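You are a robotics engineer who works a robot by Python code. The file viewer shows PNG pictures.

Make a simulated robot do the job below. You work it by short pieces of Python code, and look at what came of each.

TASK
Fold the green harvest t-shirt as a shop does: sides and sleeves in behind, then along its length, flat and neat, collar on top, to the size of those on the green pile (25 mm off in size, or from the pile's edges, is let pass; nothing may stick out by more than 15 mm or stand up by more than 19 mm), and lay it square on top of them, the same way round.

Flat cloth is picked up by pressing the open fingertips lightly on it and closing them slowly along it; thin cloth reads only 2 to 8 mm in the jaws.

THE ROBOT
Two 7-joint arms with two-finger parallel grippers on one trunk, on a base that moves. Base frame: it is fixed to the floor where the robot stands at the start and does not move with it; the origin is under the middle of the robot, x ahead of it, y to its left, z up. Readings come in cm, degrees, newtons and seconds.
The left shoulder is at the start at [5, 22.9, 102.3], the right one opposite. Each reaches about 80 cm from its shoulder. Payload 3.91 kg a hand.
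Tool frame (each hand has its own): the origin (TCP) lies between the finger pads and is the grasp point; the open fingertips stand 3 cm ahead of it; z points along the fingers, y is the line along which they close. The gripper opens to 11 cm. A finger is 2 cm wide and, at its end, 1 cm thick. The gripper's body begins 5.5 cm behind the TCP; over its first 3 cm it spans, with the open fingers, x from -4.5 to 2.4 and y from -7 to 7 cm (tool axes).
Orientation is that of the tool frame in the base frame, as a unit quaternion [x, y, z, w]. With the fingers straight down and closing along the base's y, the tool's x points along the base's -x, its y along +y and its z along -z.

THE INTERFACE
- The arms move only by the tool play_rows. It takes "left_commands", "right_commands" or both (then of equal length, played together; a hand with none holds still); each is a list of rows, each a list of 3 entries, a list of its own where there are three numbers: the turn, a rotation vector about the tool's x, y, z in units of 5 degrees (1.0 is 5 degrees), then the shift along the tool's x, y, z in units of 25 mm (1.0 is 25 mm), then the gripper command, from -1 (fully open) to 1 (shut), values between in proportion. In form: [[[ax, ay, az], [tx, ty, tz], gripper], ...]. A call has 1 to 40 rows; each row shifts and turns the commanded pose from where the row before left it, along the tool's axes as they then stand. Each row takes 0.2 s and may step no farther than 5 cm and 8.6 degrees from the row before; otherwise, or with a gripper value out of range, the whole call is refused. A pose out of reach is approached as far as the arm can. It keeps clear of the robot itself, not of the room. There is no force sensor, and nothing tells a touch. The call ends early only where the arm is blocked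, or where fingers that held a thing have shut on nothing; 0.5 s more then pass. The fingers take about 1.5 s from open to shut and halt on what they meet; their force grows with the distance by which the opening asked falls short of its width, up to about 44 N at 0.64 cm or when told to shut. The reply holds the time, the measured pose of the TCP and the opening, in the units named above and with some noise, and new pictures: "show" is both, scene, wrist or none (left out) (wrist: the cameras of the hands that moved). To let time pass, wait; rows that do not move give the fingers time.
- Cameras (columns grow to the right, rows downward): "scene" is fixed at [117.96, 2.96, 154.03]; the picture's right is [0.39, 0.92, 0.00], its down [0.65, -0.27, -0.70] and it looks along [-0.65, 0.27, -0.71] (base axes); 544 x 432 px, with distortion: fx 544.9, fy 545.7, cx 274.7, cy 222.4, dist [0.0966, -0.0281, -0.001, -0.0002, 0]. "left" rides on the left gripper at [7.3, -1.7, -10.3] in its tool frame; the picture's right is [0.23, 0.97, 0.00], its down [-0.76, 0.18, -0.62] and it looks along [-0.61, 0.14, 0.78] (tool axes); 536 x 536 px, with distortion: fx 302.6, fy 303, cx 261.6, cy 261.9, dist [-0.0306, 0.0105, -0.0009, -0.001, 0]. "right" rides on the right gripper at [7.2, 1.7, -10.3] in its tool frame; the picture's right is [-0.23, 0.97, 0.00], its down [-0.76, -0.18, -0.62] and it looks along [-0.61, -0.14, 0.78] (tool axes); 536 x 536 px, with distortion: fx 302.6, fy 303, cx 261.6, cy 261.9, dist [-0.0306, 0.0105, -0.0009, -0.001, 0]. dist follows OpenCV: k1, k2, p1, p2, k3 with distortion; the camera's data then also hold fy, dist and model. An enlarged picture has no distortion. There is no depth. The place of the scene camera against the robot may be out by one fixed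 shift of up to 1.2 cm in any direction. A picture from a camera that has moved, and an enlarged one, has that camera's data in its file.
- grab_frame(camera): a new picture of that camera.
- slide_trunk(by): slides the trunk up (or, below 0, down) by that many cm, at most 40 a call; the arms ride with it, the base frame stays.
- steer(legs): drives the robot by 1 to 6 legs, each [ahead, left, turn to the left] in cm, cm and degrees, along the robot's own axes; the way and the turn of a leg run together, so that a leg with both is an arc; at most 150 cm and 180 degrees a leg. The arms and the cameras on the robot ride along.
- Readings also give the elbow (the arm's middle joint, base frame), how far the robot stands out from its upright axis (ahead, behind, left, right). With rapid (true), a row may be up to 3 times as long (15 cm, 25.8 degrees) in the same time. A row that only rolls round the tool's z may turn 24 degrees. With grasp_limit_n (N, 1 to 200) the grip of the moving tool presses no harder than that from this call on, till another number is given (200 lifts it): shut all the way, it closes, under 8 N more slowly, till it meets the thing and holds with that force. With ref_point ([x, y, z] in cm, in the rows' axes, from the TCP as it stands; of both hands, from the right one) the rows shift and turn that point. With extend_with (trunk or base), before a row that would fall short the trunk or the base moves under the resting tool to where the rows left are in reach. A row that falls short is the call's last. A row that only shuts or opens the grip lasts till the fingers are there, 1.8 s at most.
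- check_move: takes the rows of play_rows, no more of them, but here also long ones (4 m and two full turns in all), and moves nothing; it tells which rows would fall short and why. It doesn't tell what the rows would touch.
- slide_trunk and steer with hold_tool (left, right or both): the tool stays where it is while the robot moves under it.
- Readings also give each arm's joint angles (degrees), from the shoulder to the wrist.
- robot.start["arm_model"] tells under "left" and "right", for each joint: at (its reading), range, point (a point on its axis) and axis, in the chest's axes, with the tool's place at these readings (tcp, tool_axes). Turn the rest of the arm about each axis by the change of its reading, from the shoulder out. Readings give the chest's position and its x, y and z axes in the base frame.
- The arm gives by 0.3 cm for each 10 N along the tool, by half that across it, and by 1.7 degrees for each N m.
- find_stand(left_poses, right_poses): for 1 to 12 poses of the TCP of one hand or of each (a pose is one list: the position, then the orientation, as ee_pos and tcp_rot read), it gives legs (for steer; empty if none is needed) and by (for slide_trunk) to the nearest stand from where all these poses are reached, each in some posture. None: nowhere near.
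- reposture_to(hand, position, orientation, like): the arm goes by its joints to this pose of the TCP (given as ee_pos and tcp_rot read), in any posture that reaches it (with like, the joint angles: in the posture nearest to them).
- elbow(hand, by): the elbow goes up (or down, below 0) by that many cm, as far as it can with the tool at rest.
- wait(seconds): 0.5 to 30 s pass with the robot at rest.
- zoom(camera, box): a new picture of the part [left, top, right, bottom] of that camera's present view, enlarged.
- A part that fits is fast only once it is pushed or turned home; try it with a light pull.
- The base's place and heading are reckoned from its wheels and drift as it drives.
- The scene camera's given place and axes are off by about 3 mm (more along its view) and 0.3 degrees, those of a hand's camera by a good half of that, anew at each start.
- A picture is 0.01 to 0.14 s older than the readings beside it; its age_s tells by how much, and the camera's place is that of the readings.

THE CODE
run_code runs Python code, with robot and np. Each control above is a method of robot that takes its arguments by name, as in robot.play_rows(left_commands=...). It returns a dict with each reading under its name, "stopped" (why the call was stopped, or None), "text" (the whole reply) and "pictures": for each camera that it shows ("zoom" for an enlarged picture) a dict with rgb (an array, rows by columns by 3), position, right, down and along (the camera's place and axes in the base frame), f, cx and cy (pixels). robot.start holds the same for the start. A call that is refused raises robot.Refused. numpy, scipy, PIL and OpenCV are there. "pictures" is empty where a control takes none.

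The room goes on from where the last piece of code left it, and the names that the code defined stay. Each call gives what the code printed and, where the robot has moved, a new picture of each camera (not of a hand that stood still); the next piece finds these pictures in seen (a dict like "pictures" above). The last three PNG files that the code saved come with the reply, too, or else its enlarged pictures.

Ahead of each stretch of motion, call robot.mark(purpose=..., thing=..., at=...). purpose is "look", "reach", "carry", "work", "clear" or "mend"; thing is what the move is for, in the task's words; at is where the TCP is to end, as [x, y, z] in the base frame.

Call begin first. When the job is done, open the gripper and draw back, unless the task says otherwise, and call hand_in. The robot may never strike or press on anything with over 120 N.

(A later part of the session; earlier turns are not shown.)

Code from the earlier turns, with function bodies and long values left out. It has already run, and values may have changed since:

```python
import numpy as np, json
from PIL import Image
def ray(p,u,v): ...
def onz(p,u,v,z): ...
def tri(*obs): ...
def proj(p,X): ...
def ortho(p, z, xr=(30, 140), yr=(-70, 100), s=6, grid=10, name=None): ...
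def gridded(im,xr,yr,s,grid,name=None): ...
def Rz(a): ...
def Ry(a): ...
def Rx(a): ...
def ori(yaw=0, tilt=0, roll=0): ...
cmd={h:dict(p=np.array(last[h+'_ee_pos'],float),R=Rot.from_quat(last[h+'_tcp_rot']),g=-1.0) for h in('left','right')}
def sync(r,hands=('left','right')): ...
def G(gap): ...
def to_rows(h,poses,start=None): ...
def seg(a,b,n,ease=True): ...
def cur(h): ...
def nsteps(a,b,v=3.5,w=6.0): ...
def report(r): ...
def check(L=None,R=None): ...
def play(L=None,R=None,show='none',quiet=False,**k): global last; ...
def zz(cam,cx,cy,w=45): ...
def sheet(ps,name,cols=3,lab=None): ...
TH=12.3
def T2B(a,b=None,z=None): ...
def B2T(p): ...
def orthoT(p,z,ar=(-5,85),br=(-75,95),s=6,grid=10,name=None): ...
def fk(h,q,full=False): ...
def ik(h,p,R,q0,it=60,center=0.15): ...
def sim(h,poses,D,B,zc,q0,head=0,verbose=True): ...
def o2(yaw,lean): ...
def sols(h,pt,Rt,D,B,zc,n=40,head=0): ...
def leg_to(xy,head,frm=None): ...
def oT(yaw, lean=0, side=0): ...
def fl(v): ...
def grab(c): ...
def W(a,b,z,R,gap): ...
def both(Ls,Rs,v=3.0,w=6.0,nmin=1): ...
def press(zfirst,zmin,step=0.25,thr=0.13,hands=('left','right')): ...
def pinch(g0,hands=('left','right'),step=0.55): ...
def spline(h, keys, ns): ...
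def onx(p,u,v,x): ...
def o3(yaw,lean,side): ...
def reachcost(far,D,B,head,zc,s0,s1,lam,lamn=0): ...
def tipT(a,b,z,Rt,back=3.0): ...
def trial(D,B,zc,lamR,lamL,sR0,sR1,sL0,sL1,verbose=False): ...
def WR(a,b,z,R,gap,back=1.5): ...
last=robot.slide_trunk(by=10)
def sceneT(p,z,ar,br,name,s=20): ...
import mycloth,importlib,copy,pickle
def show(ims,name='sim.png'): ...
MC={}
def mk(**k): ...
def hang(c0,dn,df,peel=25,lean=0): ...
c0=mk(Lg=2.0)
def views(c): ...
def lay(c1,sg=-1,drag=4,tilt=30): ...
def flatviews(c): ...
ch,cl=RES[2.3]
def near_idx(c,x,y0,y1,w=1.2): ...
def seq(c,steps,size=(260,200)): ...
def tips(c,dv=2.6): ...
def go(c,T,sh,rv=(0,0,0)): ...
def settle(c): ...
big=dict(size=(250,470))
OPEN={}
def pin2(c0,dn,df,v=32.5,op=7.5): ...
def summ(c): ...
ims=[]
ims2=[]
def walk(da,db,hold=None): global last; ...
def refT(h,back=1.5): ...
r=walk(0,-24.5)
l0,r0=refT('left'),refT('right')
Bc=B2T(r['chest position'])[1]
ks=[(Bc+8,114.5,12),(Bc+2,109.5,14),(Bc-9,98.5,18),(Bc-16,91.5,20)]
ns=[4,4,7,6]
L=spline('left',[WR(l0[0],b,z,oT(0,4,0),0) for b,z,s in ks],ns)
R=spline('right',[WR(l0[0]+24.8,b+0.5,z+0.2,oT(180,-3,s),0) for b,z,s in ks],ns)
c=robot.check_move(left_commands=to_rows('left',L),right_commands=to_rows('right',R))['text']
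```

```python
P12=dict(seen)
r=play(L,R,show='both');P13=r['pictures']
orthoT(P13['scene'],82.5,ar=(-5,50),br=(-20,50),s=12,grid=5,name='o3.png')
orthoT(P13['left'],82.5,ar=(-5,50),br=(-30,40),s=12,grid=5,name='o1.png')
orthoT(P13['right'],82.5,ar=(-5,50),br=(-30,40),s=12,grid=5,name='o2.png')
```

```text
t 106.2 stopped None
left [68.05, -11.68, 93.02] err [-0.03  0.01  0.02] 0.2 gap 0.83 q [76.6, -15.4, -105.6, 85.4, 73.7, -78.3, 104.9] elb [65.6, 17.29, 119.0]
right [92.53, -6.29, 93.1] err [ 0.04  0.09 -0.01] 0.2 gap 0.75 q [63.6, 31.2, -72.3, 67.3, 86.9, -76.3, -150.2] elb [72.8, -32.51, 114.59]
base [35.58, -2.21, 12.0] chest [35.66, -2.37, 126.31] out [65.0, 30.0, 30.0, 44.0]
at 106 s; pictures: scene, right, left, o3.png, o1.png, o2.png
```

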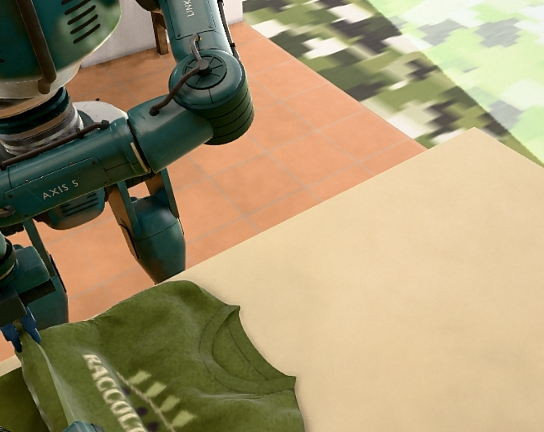

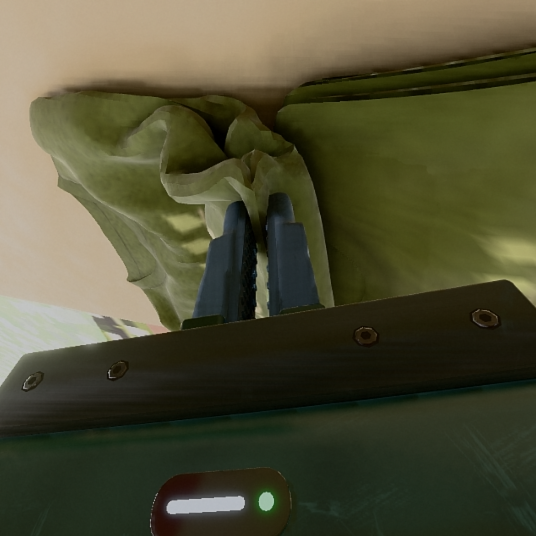

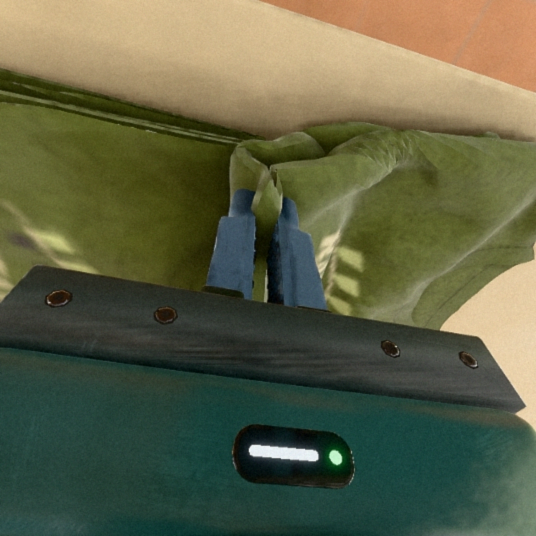

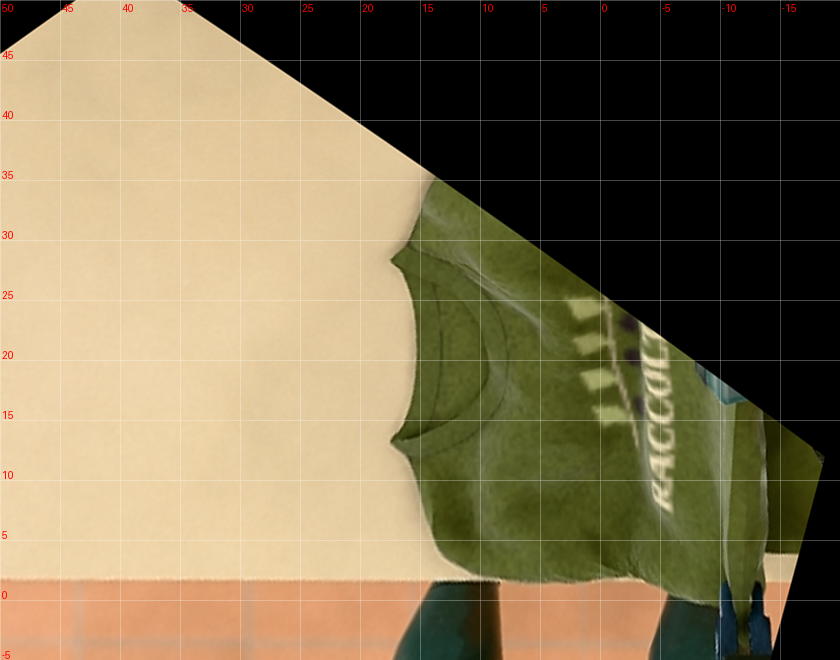

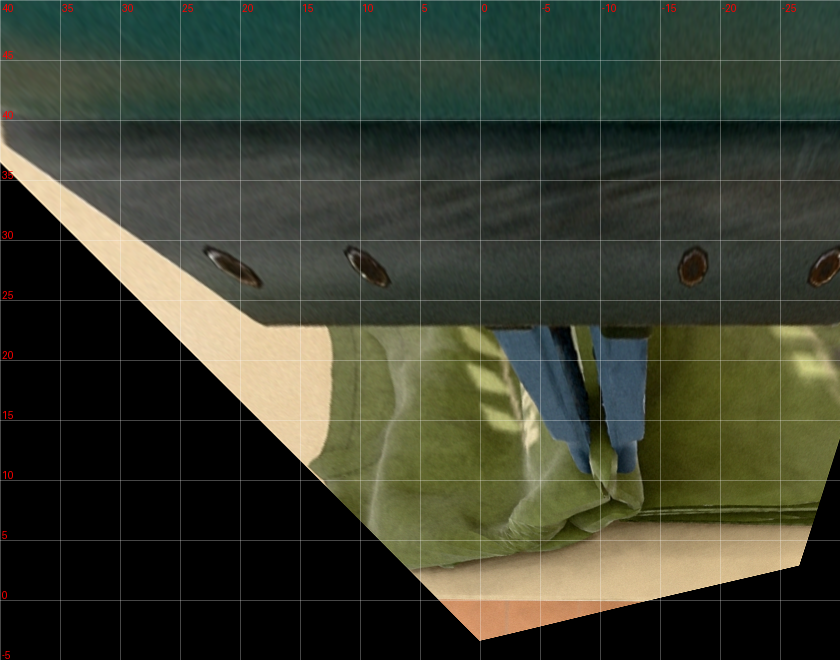

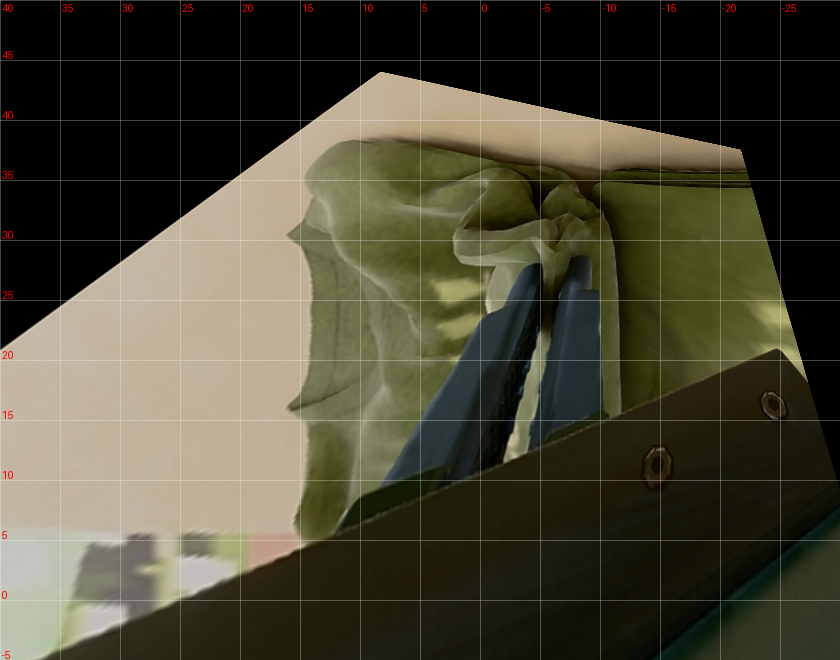

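```python
z1=robot.zoom(camera='right',box=[15,60,295,260])['pictures']['zoom']
z2=robot.zoom(camera='left',box=[230,70,536,260])['pictures']['zoom']
z3=robot.zoom(camera='scene',box=[90,260,330,432])['pictures']['zoom']
for u in(40,100,165,220): print(u,B2T(onz(P13['right'],u,97,81)))
```

```text
40 [38.21 12.46 81.  ]
100 [37.21  5.75 81.  ]
165 [36.29 -0.44 81.  ]
220 [35.63 -4.97 81.  ]
at 106 s; pictures: 105_zoom.png, 106_zoom.png, 107_zoom.png
```

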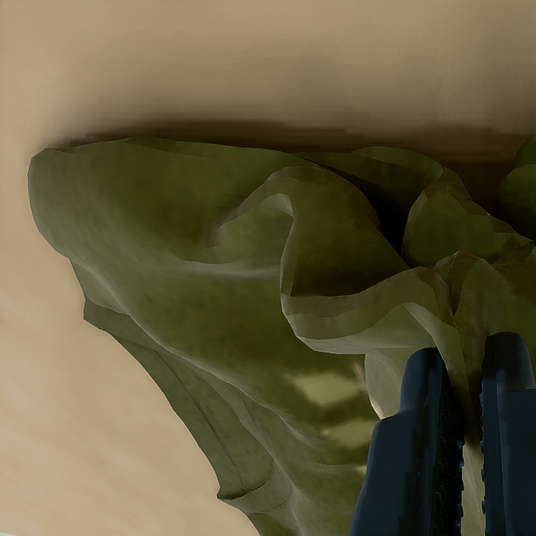

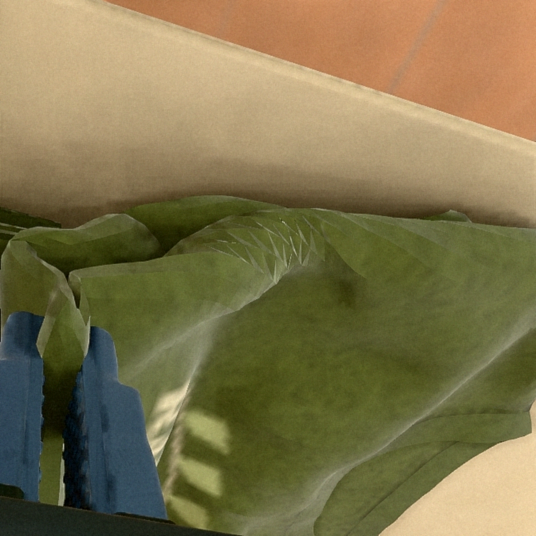

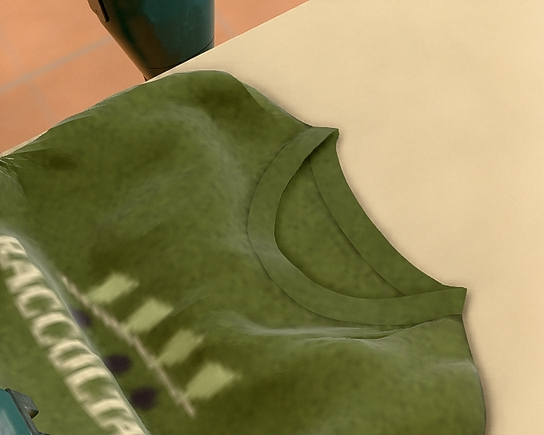

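```python
print('hem corner',B2T(onz(z2,455,213,80.7)))
robot.mark(purpose="mend",thing="green harvest t-shirt, regrip at the shoulders",at=fl(T2B(6.5,11,95)))
l0,r0=refT('left'),refT('right')
L=spline('left',[WR(l0[0],l0[1]-0.8,91.7,oT(0,4,2),3.5),WR(l0[0],l0[1]-1.0,92.2,oT(0,4,2),4.5),WR(l0[0],l0[1]+1,96,oT(0,3,0),4.5),WR(6.8,2,97,oT(0),4.2),WR(6.5,10,94,oT(0),4.2)],[3,2,3,4,4])
R=spline('right',[WR(r0[0],r0[1]-0.8,91.9,oT(180,-3,20),3.5),WR(r0[0],r0[1]-1.0,92.4,oT(180,-3,20),4.5),WR(r0[0],r0[1]+1,96.2,oT(180,-2,16),4.5),WR(33.5,2,97.2,oT(180,0,6),4.2),WR(34,10,94.2,oT(180),4.2)],[3,2,3,4,4])
c=robot.check_move(left_commands=to_rows('left',L),right_commands=to_rows('right',R))['text'];print(c)
if 'every row' in c:
    r=play(L,R,show='both');P14=r['pictures']
    orthoT(P14['left'],82,ar=(-5,45),br=(-20,30),s=14,grid=5,name='o1.png')
    orthoT(P14['right'],82,ar=(-5,45),br=(-20,30),s=14,grid=5,name='o2.png')
```

```text
hem corner [ 3.07  4.08 80.7 ]
every row is in reach
t 109.9 stopped None
left [62.54, 9.21, 95.42] err [-0.08  0.05 -0.08] 0.2 gap 4.21 q [81.6, 25.4, -107.2, 125.2, 71.4, -77.9, 103.1] elb [60.99, 38.41, 121.43]
right [89.43, 15.16, 95.67] err [-0.06  0.15 -0.03] 0.1 gap 4.24 q [75.1, -13.6, -82.5, 30.8, 73.1, -83.2, -135.4] elb [71.48, -8.6, 118.8]
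base [35.58, -2.21, 12.0] chest [35.63, -2.37, 126.19] out [66.0, 30.0, 41.0, 30.0]
at 110 s; pictures: scene, right, left, o1.png, o2.png
```

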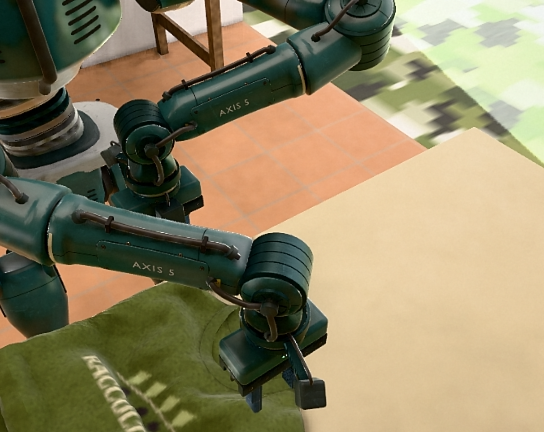

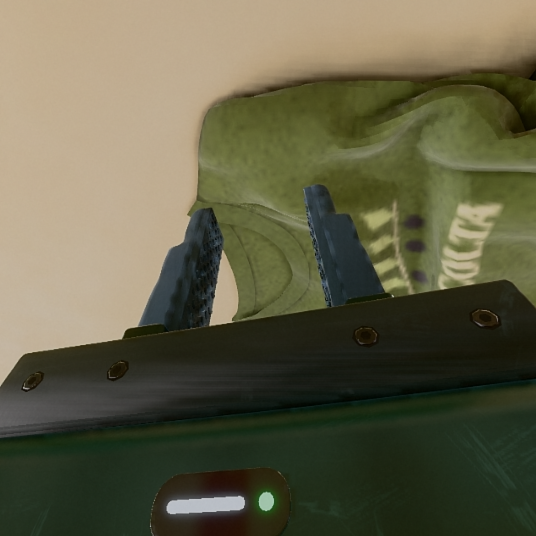

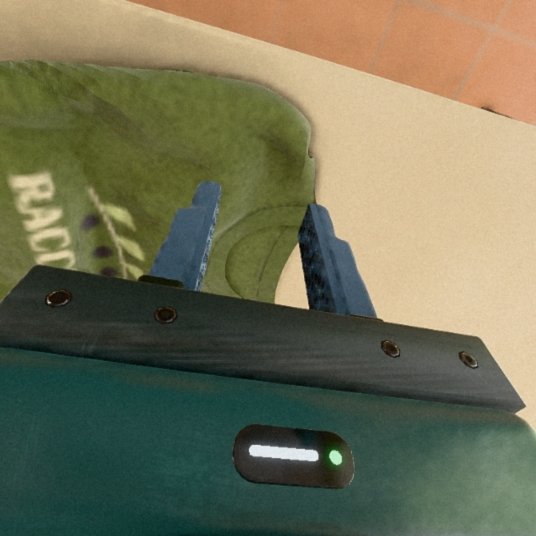

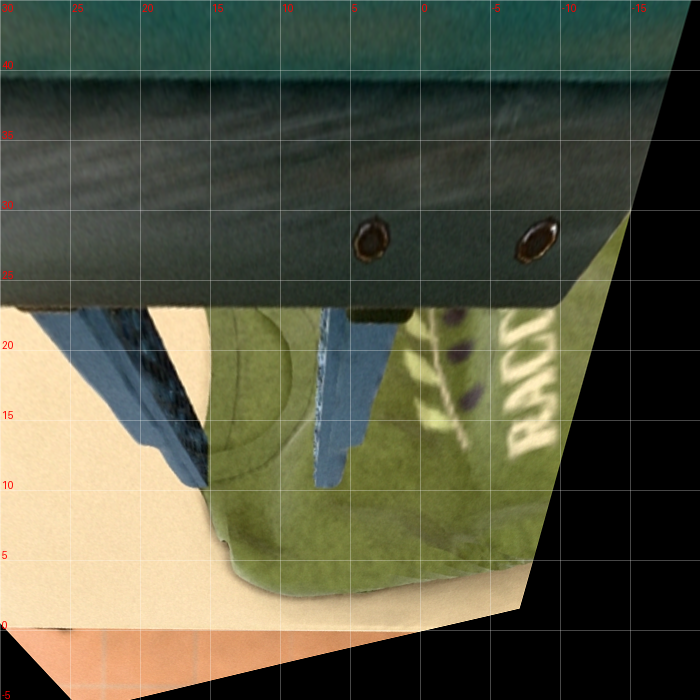

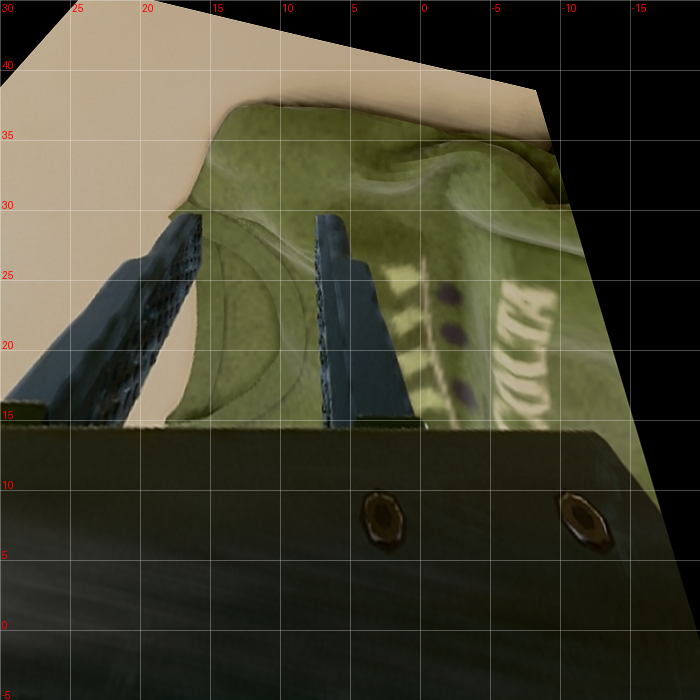

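```python
def trunk(by):
    global last
    z0=last['chest position'][2];last=robot.slide_trunk(by=by)
    for h in cmd: cmd[h]['p']=cmd[h]['p']+np.array([0,0,float(by)])
    if last['stopped']: print(last['text']);sync(last)
    return last
def TP(a,b,z,R,gap): return WR(a,b,z,R,gap,3.0)
def chk(L=None,R=None):
    ok=True
    kw={}
    if L is not None: kw['left_commands']=to_rows('left',L[:40])
    if R is not None: kw['right_commands']=to_rows('right',R[:40])
    c=robot.check_move(**kw)['text'];print(c);return 'every row' in c
robot.mark(purpose="mend",thing="green harvest t-shirt, pinch both shoulders",at=fl(T2B(5.8,10.4,83.3)))
trunk(-9)
L=spline('left',[TP(5.8,10.4,82.8,oT(0),4.2),TP(5.8,10.4,80.6,oT(0),4.2)],[3,4])
R=spline('right',[TP(34.3,11.4,83.0,oT(180,6),4.2),TP(34.3,11.4,80.9,oT(180,6),4.2)],[3,4])
if chk(L,R):
    r=play(L,R)
    r=press({h:cmd[h]['p'][2]-0.25 for h in cmd},82.4,thr=0.15)
```

```text
every row is in reach
t 113.2 stopped None
left [61.82, 9.35, 83.72] err [-0.03 -0.05  0.12] 0.1 gap 4.21 q [78.7, 25.1, -110.3, 124.2, 66.7, -75.7, 103.9] elb [60.79, 38.31, 110.91]
right [89.16, 16.48, 84.02] err [-0.02  0.1   0.14] 0.3 gap 4.24 q [72.9, -13.2, -87.3, 34.8, 70.2, -76.1, -130.0] elb [71.3, -8.78, 108.59]
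base [35.58, -2.21, 12.0] chest [35.62, -2.37, 117.21] out [65.0, 30.0, 41.0, 30.0]
{'left': np.float64(83.35), 'right': np.float64(83.63)} {'left': np.float64(0.26), 'right': np.float64(0.28)}
at 114 s; pictures: scene, right, left
```

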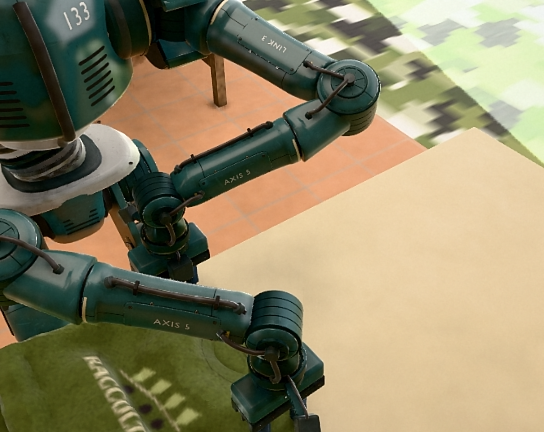

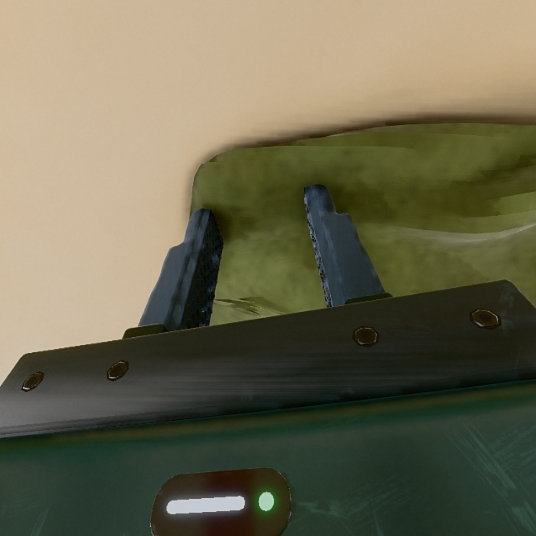

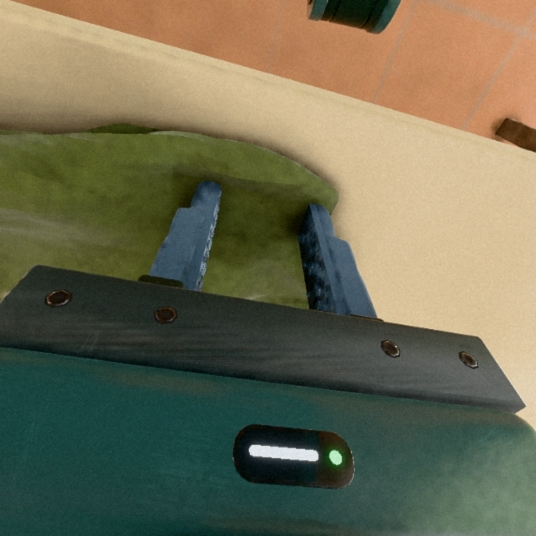

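```python
def pinch2(g0,step=0.6,hands=('left','right'),shift=None):
    gs=[g for g in np.arange(g0-step,1.4,-step)]+[0.0];T={}
    for h in hands:
        s=np.zeros(3) if shift is None else Rz(TH).apply(shift[h])
        T[h]=[(cmd[h]['p']+s*(g0-max(g,0.6))/(g0-0.6),cmd[h]['R'],G(g)) for g in gs+([0,0] if shift else [])]
    return play(T.get('left'),T.get('right'))
robot.mark(purpose="mend",thing="green harvest t-shirt, draw the strip open by the shoulders",at=fl(T2B(6.5,72,92)))
r=pinch2(4.2)
if min(r['left_finger_gap'],r['right_finger_gap'])>0.2 and max(r['left_finger_gap'],r['right_finger_gap'])<1.05:
    L=spline('left',[TP(6.3,11.5,84,oT(0),0),TP(7.0,14,90.5,oT(0,-3),0)],[3,5])
    R=spline('right',[TP(34.9,12.5,84.3,oT(180,7,2),0),TP(35.7,15,90.8,oT(180,10,8),0)],[3,5])
    if chk(L,R):
        r=play(L,R);r=walk(0,28)
```

```text
t 116.5 stopped None
left [61.8, 9.34, 83.64] err [-0.05 -0.06  0.29] 0.3 gap 0.36 q [78.5, 25.3, -110.3, 124.2, 66.4, -75.7, 103.9] elb [60.7, 38.31, 110.81]
right [89.13, 16.55, 83.92] err [-0.05  0.17  0.29] 0.4 gap 0.21 q [72.8, -13.8, -87.2, 33.8, 70.0, -75.9, -130.4] elb [71.1, -8.61, 108.5]
base [35.58, -2.21, 12.0] chest [35.58, -2.4, 117.2] out [65.0, 30.0, 41.0, 30.0]
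every row is in reach
t 118.8 stopped None
left [62.35, 13.23, 93.52] err [-0.06  0.03  0.02] 0.3 gap 0.34 q [90.1, 35.6, -100.6, 130.8, 86.2, -81.6, 95.5] elb [57.92, 42.68, 116.89]
right [89.67, 19.86, 93.73] err [0.01 0.11 0.  ] 0.2 gap 0.21 q [80.0, -10.7, -80.2, 43.6, 71.3, -78.5, -125.7] elb [72.81, -9.89, 112.3]
base [35.58, -2.21, 12.0] chest [35.65, -2.35, 117.21] out [65.0, 30.0, 46.0, 30.0]
walk None [29.32, 24.9, 12.7] chest T [-22.62  32.48 117.22] 12.86
at 122 s; pictures: scene, right, left
```

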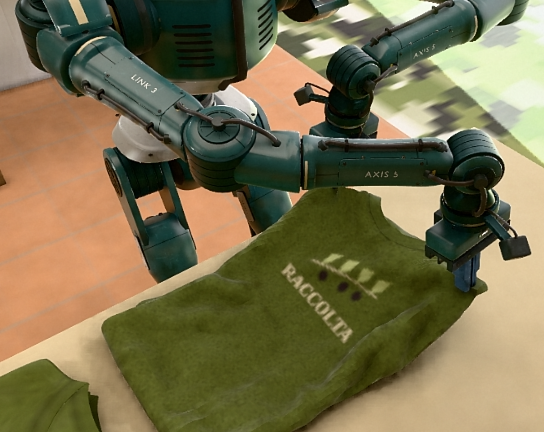

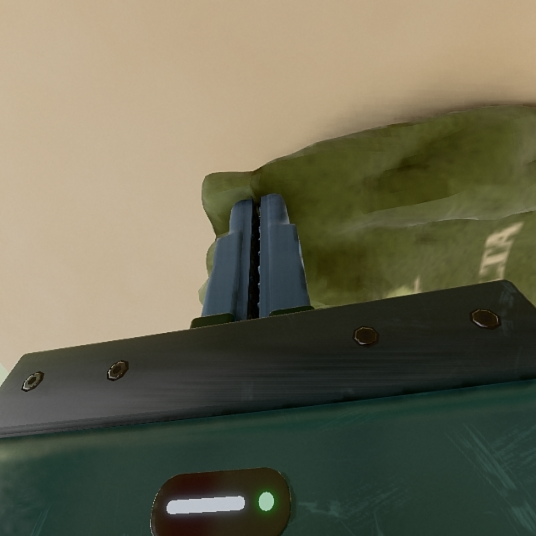

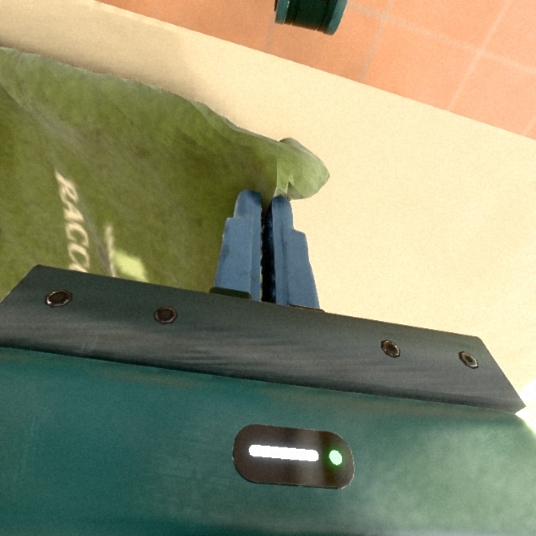

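```python
print('fold',B2T(onz(seen['scene'],103,328,82.5)),B2T(onz(seen['scene'],150,425,82.5)),refT('left',3),refT('right',3))
r=walk(0,21)
P15={c:grab(c) for c in('left','right','scene')}
orthoT(P15['scene'],81.5,ar=(-5,55),br=(-15,80),s=11,grid=5,name='o3.png')
print(refT('left',3),refT('right',3),r['left_finger_gap'],r['right_finger_gap'])
```

```text
fold [ 4.67 -1.77 82.5 ] [22.73 -2.58 82.5 ] [ 6.6  42.34 90.5 ] [35.3  43.71 90.79]
walk None [25.23, 45.43, 12.8] chest T [-22.56  53.52 117.21] 12.85
[ 6.64 63.34 90.48] [35.34 64.72 90.79] 0.34 0.21
at 125 s; pictures: scene, right, left, o3.png
```

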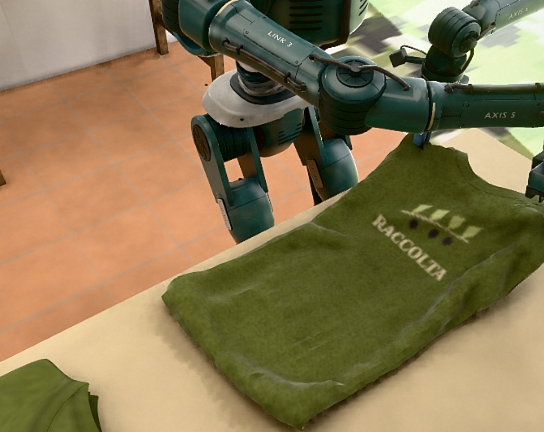

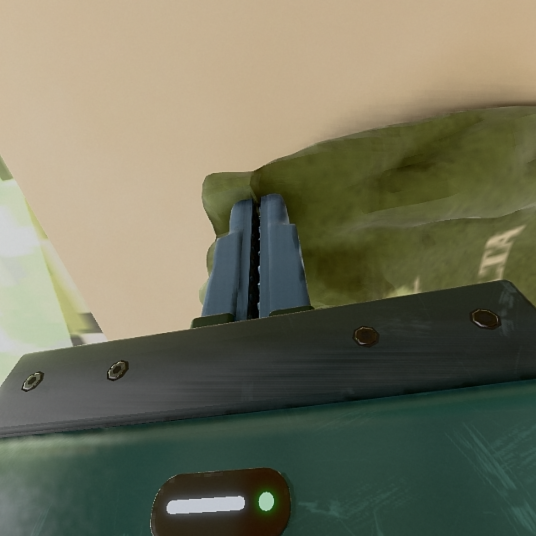

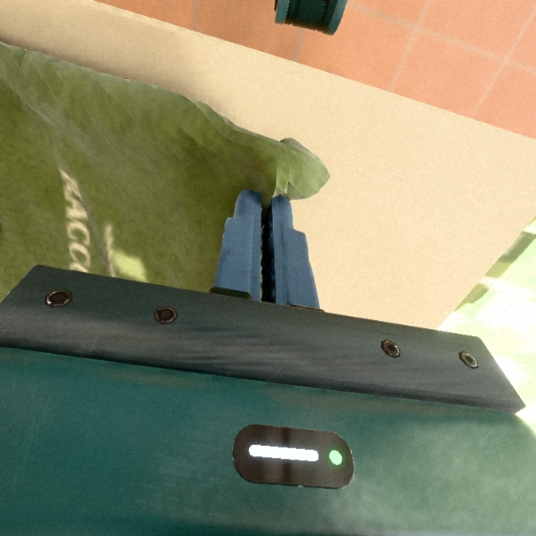

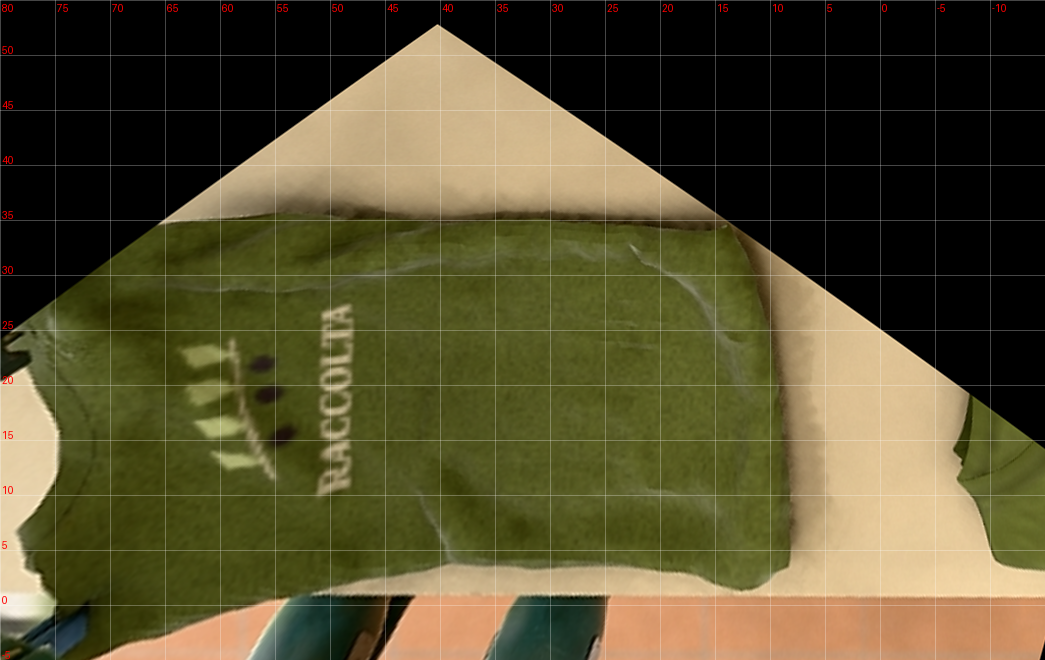

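```python
l0,r0=refT('left',3),refT('right',3)
L=spline('left',[TP(l0[0]+0.5,l0[1]+5,88.5,oT(0,-3,0),0),TP(l0[0]+1,l0[1]+9,86,oT(0,-3,0),0)],[5,4])
R=spline('right',[TP(r0[0]+0.3,r0[1]+5.5,88.8,oT(180,12,19),0),TP(r0[0]+0.7,r0[1]+10,86.3,oT(180,14,28),0)],[5,4])
if chk(L,R):
    r=play(L,R,show='scene')
    z3=robot.zoom(camera='scene',box=[140,220,400,432])['pictures']['zoom']
    orthoT(r['pictures']['scene'],81.5,ar=(-5,55),br=(-5,90),s=11,grid=5,name='o3.png');Image.fromarray(z3['rgb']).save('o2.png')
```

```text
every row is in reach
t 127.8 stopped None
left [50.56, 70.38, 89.02] err [-0.05  0.04  0.02] 0.3 gap 0.34 q [85.6, 54.3, -106.3, 132.4, 77.2, -77.8, 78.9] elb [38.49, 96.7, 115.22]
right [77.22, 77.14, 88.85] err [-0.06 -0.05 -0.02] 0.2 gap 0.18 q [71.3, -20.2, -74.2, 29.4, 70.1, -55.1, -130.4] elb [58.52, 42.49, 108.61]
base [25.22, 45.46, 12.8] chest [24.97, 45.49, 117.21] out [65.0, 30.0, 54.0, 30.0]
at 128 s; pictures: scene, right, left, o3.png, o2.png
```

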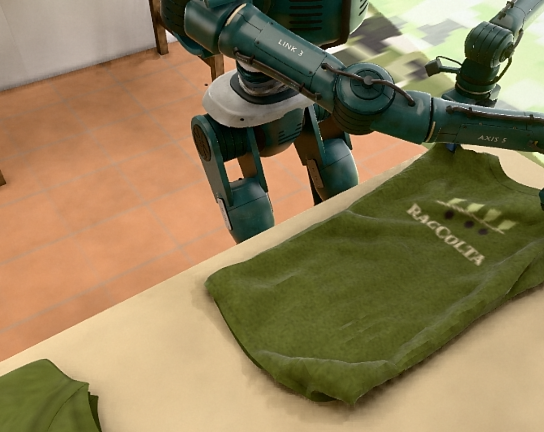

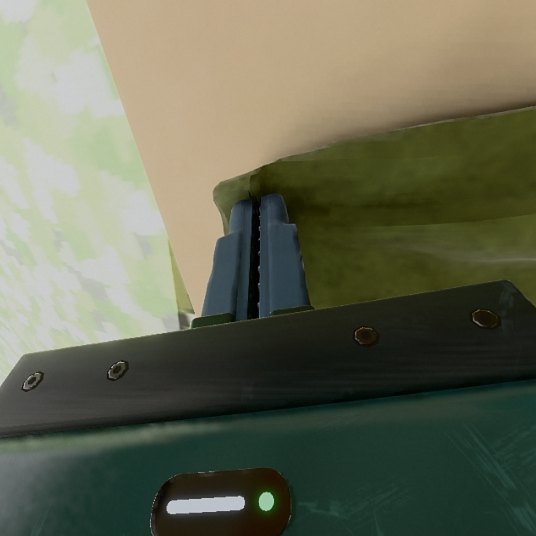

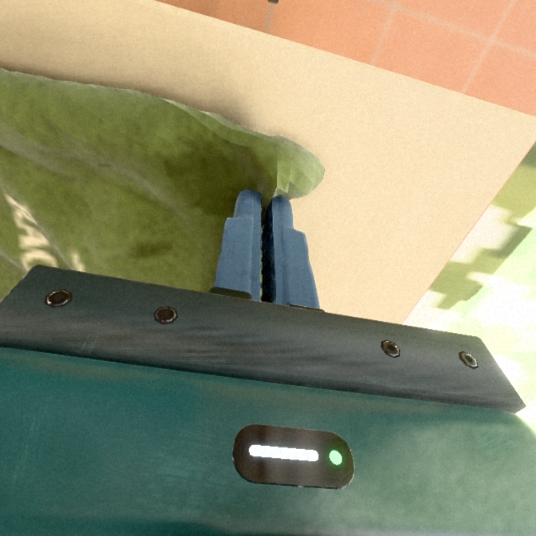

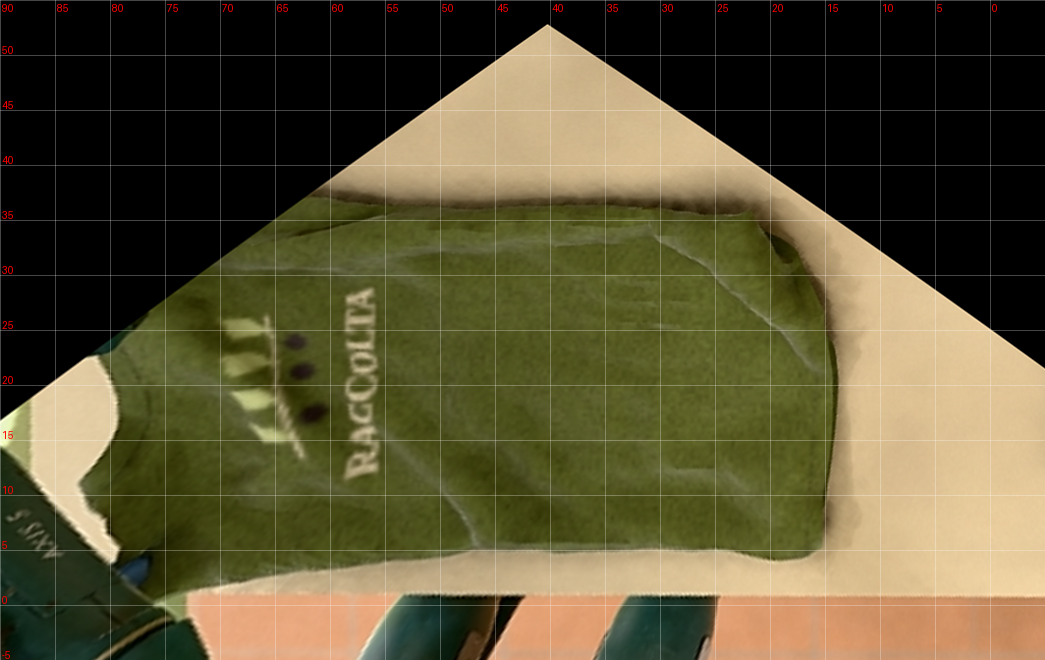

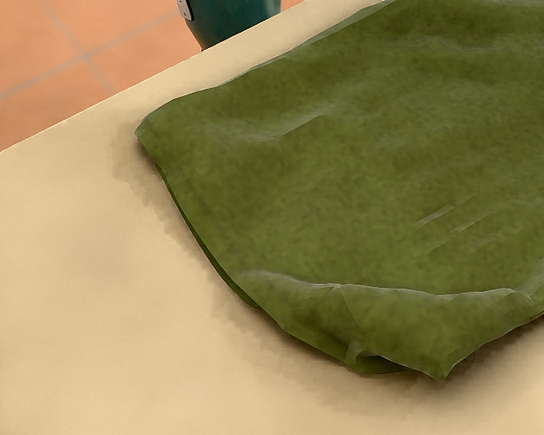

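```python
for D,B,zc in((22.5,53.5,128),(22.5,45,128),(30,47,128)):
  for lean,side in((20,20),(35,15),(35,30),(50,10)):
    out=[]
    for h,b,yw,sg,q0 in(('left',73,0,-1,last['left_joint angles']),('right',16,90,1,[85,70,-80,120,88,-93,-40])):
        ps=[([8,b,100],o3(yw,5,0)),([9,b,118],o3(yw,lean*.6,sg*side*.6)),([9,b,134],o3(yw,lean,sg*side)),([23,b,120],o3(yw,lean*.6,sg*side*.5)),([36,b,107.5],o3(yw,15,0)),([9,b,84],o3(yw,25,0))]
        o=sim(h,ps,D,B,zc,q0,verbose=False);out.append((h,float(round(max(x[1] for x in o),1)),[int(x[2]) for x in o]))
    print(D,B,lean,side,out)
```

```text
22.5 53.5 20 20 [('left', 0.0, [6, 2, 16, 29, 36, 21]), ('right', 0.0, [13, 15, 9, 20, 36, 27])]
22.5 53.5 35 15 [('left', 2.8, [6, 1, 7, 26, 36, 21]), ('right', 0.0, [13, 9, 19, 24, 34, 27])]
22.5 53.5 35 30 [('left', 3.1, [6, 1, 5, 26, 36, 21]), ('right', 0.0, [13, 12, 22, 31, 35, 27])]
22.5 53.5 50 10 [('left', 6.7, [6, 1, 1, 19, 36, 21]), ('right', 0.0, [13, 3, 9, 28, 34, 27])]
22.5 45 20 20 [('left', 0.0, [6, 6, 14, 26, 37, 21]), ('right', 0.0, [7, 6, 13, 25, 37, 22])]
22.5 45 35 15 [('left', 0.9, [6, 1, 10, 28, 36, 21]), ('right', 0.4, [7, 1, 11, 28, 36, 22])]
22.5 45 35 30 [('left', 0.0, [6, 1, 11, 29, 35, 21]), ('right', 0.0, [7, 2, 12, 29, 35, 22])]
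22.5 45 50 10 [('left', 5.4, [6, 1, 1, 21, 35, 21]), ('right', 4.9, [7, 1, 1, 21, 35, 22])]
30 47 20 20 [('left', 0.0, [21, 19, 20, 28, 38, 31]), ('right', 0.0, [23, 22, 16, 27, 38, 33])]
30 47 35 15 [('left', 0.0, [21, 12, 19, 32, 37, 31]), ('right', 0.0, [23, 15, 22, 31, 38, 33])]
30 47 35 30 [('left', 0.0, [21, 13, 19, 35, 37, 31]), ('right', 0.0, [23, 17, 24, 33, 37, 33])]
30 47 50 10 [('left', 0.0, [21, 6, 8, 36, 37, 31]), ('right', 0.0, [23, 9, 11, 35, 37, 33])]
at 128 s; pictures: none, as the robot has not moved
```

```python
cA=MC['Cloth'](Lg=2.0);cA.strip(-16.2,15.8);cA.damp=8;cA.run(0.8);cA.damp=2
c=copy.deepcopy(cA);x0=c.X[:,0].min()
c.hold('L',np.where((np.abs(c.U[:,0]+14.2)<1.1)&(np.abs(c.U[:,1]-59.5)<1.6))[0]);c.grasp('R',(x0+2.8,2.3),(1,0),4.2);c.run(0.5)
def goto(c,T,a,z,da=0,rv=(0,0,0)):
    # a: place of the grips across the table, z: height of the ridge top
    mv={}
    for k,G_ in c.gr.items():
        top=2.3 if k=='R' else 0
        mv[k]=((a+(da if k=='R' else 0)-20.5-G_['o'][0],0,z-top-G_['o'][2]),rv)
    c.run(T,mv)
goto(c,3.5,11,55);c.damp=5;c.run(1.2);c.damp=2;cH=c;print('lowest',c.X[:,2].min(),c.X[np.argmin(c.X[:,2]),0]+20.5)
ims=[];ims2=[cH.draw('side',size=(440,380))]
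for ar,ae in((36,9),(38,9)):
    c=copy.deepcopy(cH);goto(c,3,ar,27.5);ims2.append(c.draw('end',size=(300,380)))
    seam=[round(float(c.X[(np.abs(c.U[:,0]-24.7)<.3)&(np.abs(c.U[:,1]-v)<1.5),0].mean()+20.5),1) for v in(2,20,38)]
    goto(c,3,ae,3.5,rv=(0,-25,0));settle(c)
    print(ar,ae,'seam',seam,c.widths(),(c.X[:,0].min()+20.5).round(1),(c.X[:,0].max()+20.5).round(1));ims+=[c.draw('top',**big),c.draw('bottom',**big)]
show(ims);show(ims2,'sim2.png')
```

```text
lowest 2.541641293246187 11.918628972065505
36 9 seam [25.7, 25.1, 24.5] [(1, 29.7, -16.1, 14.8), (16, 27.8, -14.8, 14.8), (32, 27.0, -14.8, 13.6), (48, 26.6, -14.8, 13.6), (60, 26.7, -14.8, 13.6)] 5.4 35.4
38 9 seam [26.7, 25.8, 24.7] [(1, 30.1, -16.1, 14.8), (16, 28.4, -14.8, 14.8), (32, 27.0, -14.8, 13.6), (48, 26.6, -14.8, 13.6), (60, 26.7, -14.8, 13.6)] 5.4 35.7
at 128 s; pictures: sim.png, sim2.png
```

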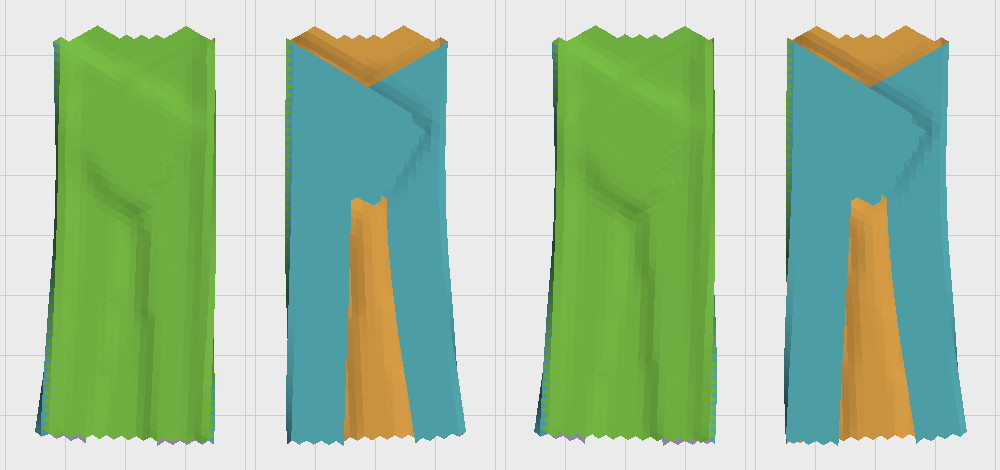

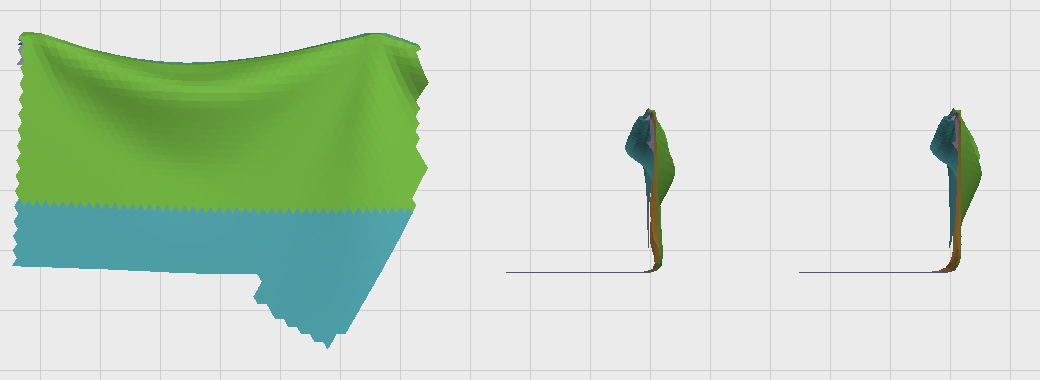

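```python
robot.mark(purpose="mend",thing="green harvest t-shirt, take the near hem corner",at=fl(T2B(7.5,17.5,93)))
r0=refT('right',3)
R=spline('right',[TP(r0[0],r0[1]-0.3,86.3,oT(180,14,27),3.5),TP(r0[0]-0.5,r0[1]-2,88.5,oT(180,13,24),4.2),TP(33,62,94,oT(170,8,12),4.2),TP(20,36,95,oT(125,0,0),4.2),TP(8,18,90,oT(90),4.2)],[3,2,4,9,8])
if chk(None,R):
    r=play(None,R,show='both');P16=r['pictures'] if 'right' in r['pictures'] else seen
    orthoT(P16['right'],81.5,ar=(-5,35),br=(5,45),s=18,grid=5,name='o2.png')
    z1=robot.zoom(camera='right',box=[100,40,420,320])['pictures']['zoom'];Image.fromarray(z1['rgb']).save('o1.png')
```

```text
every row is in reach
t 133.9 stopped None
left [50.55, 70.37, 89.04] err [-0.06  0.03  0.04] 0.3 gap 0.34 q [86.2, 54.2, -106.9, 132.4, 77.3, -77.5, 79.0] elb [38.5, 96.69, 115.31]
right [62.3, 17.3, 92.98] err [-0.08  0.01 -0.02] 0.3 gap 4.16 q [59.4, 90.7, -71.3, 131.6, 82.0, -80.8, -47.8] elb [43.41, -5.6, 116.99]
base [25.22, 45.46, 12.9] chest [24.95, 45.49, 117.21] out [36.0, 30.0, 54.0, 60.0]
at 134 s; pictures: scene, right, o2.png, o1.png
```

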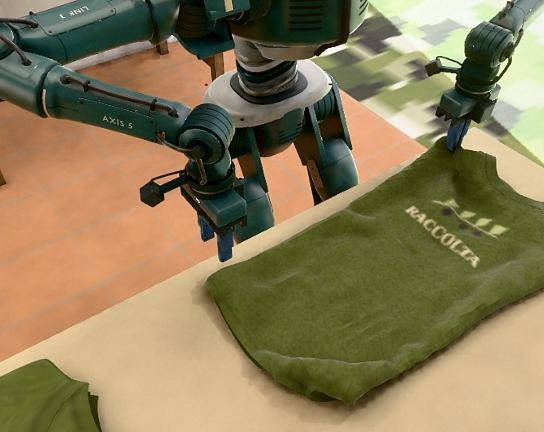

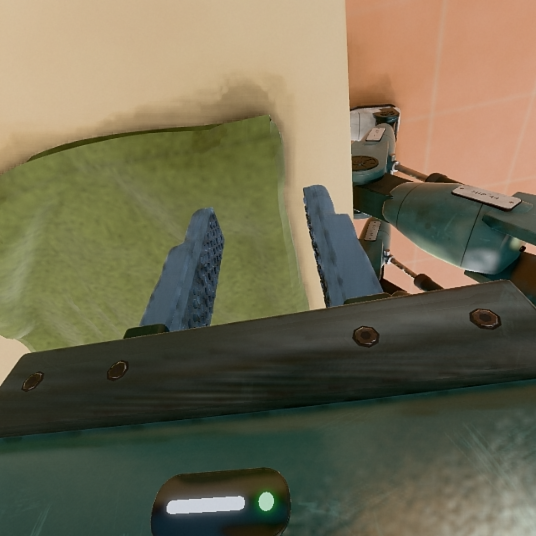

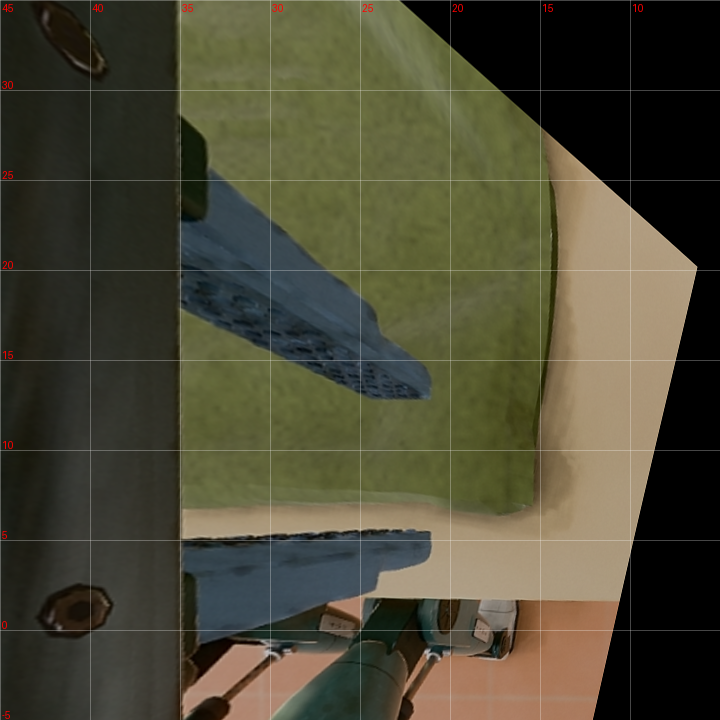

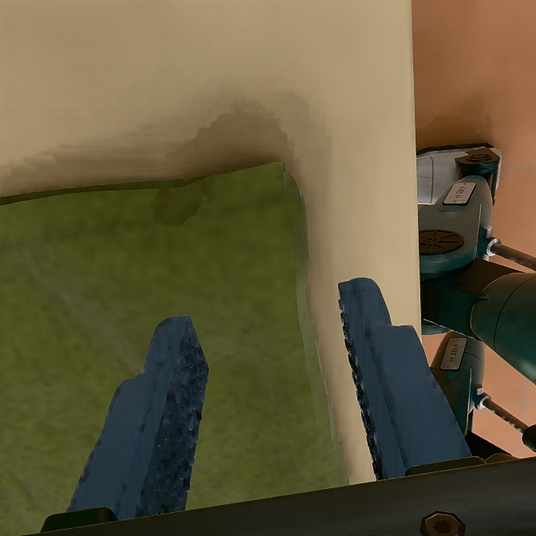

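```python
robot.mark(purpose="mend",thing="green harvest t-shirt, pinch the near hem corner",at=fl(T2B(9.1,17.3,83.6)))
R=spline('right',[TP(9.1,17.3,83,oT(90),4.2),TP(9.1,17.3,80.75,oT(90),4.2)],[4,4])
r=play(None,R)
if r['right_ee_pos'][2]-cmd['right']['p'][2]<0.15: r=press({'right':cmd['right']['p'][2]-0.22},82.6,thr=0.15,hands=('right',))
z0_=robot.zoom(camera='right',box=[130,80,400,320])['pictures']['zoom']
r=pinch2(4.2,hands=('right',))
z1=robot.zoom(camera='right',box=[130,80,400,320])['pictures']['zoom']
z3=robot.zoom(camera='scene',box=[170,230,320,380])['pictures']['zoom']
```

```text
t 136.1 stopped None
left [50.52, 70.39, 89.04] err [-0.09  0.05  0.04] 0.4 gap 0.34 q [86.2, 54.1, -106.9, 132.4, 77.3, -77.5, 79.0] elb [38.5, 96.69, 115.31]
right [63.55, 16.9, 83.96] err [-0.06  0.06  0.21] 0.6 gap 4.16 q [49.9, 84.1, -77.9, 122.7, 70.3, -69.0, -47.7] elb [45.81, -4.68, 114.21]
base [25.22, 45.46, 12.8] chest [24.91, 45.52, 117.22] out [36.0, 30.0, 54.0, 60.0]
t 142.7 stopped None
left [50.54, 70.39, 89.04] err [-0.07  0.05  0.04] 0.3 gap 0.34 q [86.2, 54.1, -106.9, 132.4, 77.3, -77.5, 79.0] elb [38.5, 96.69, 115.31]
right [63.64, 16.95, 83.97] err [0.03 0.11 0.22] 0.4 gap 0.75 q [49.9, 83.9, -77.7, 122.6, 70.5, -69.3, -47.6] elb [45.91, -4.59, 114.19]
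base [25.22, 45.46, 12.8] chest [24.93, 45.52, 117.21] out [37.0, 30.0, 54.0, 60.0]
at 143 s; pictures: scene, right, 135_zoom.png, 137_zoom.png, 138_zoom.png
```

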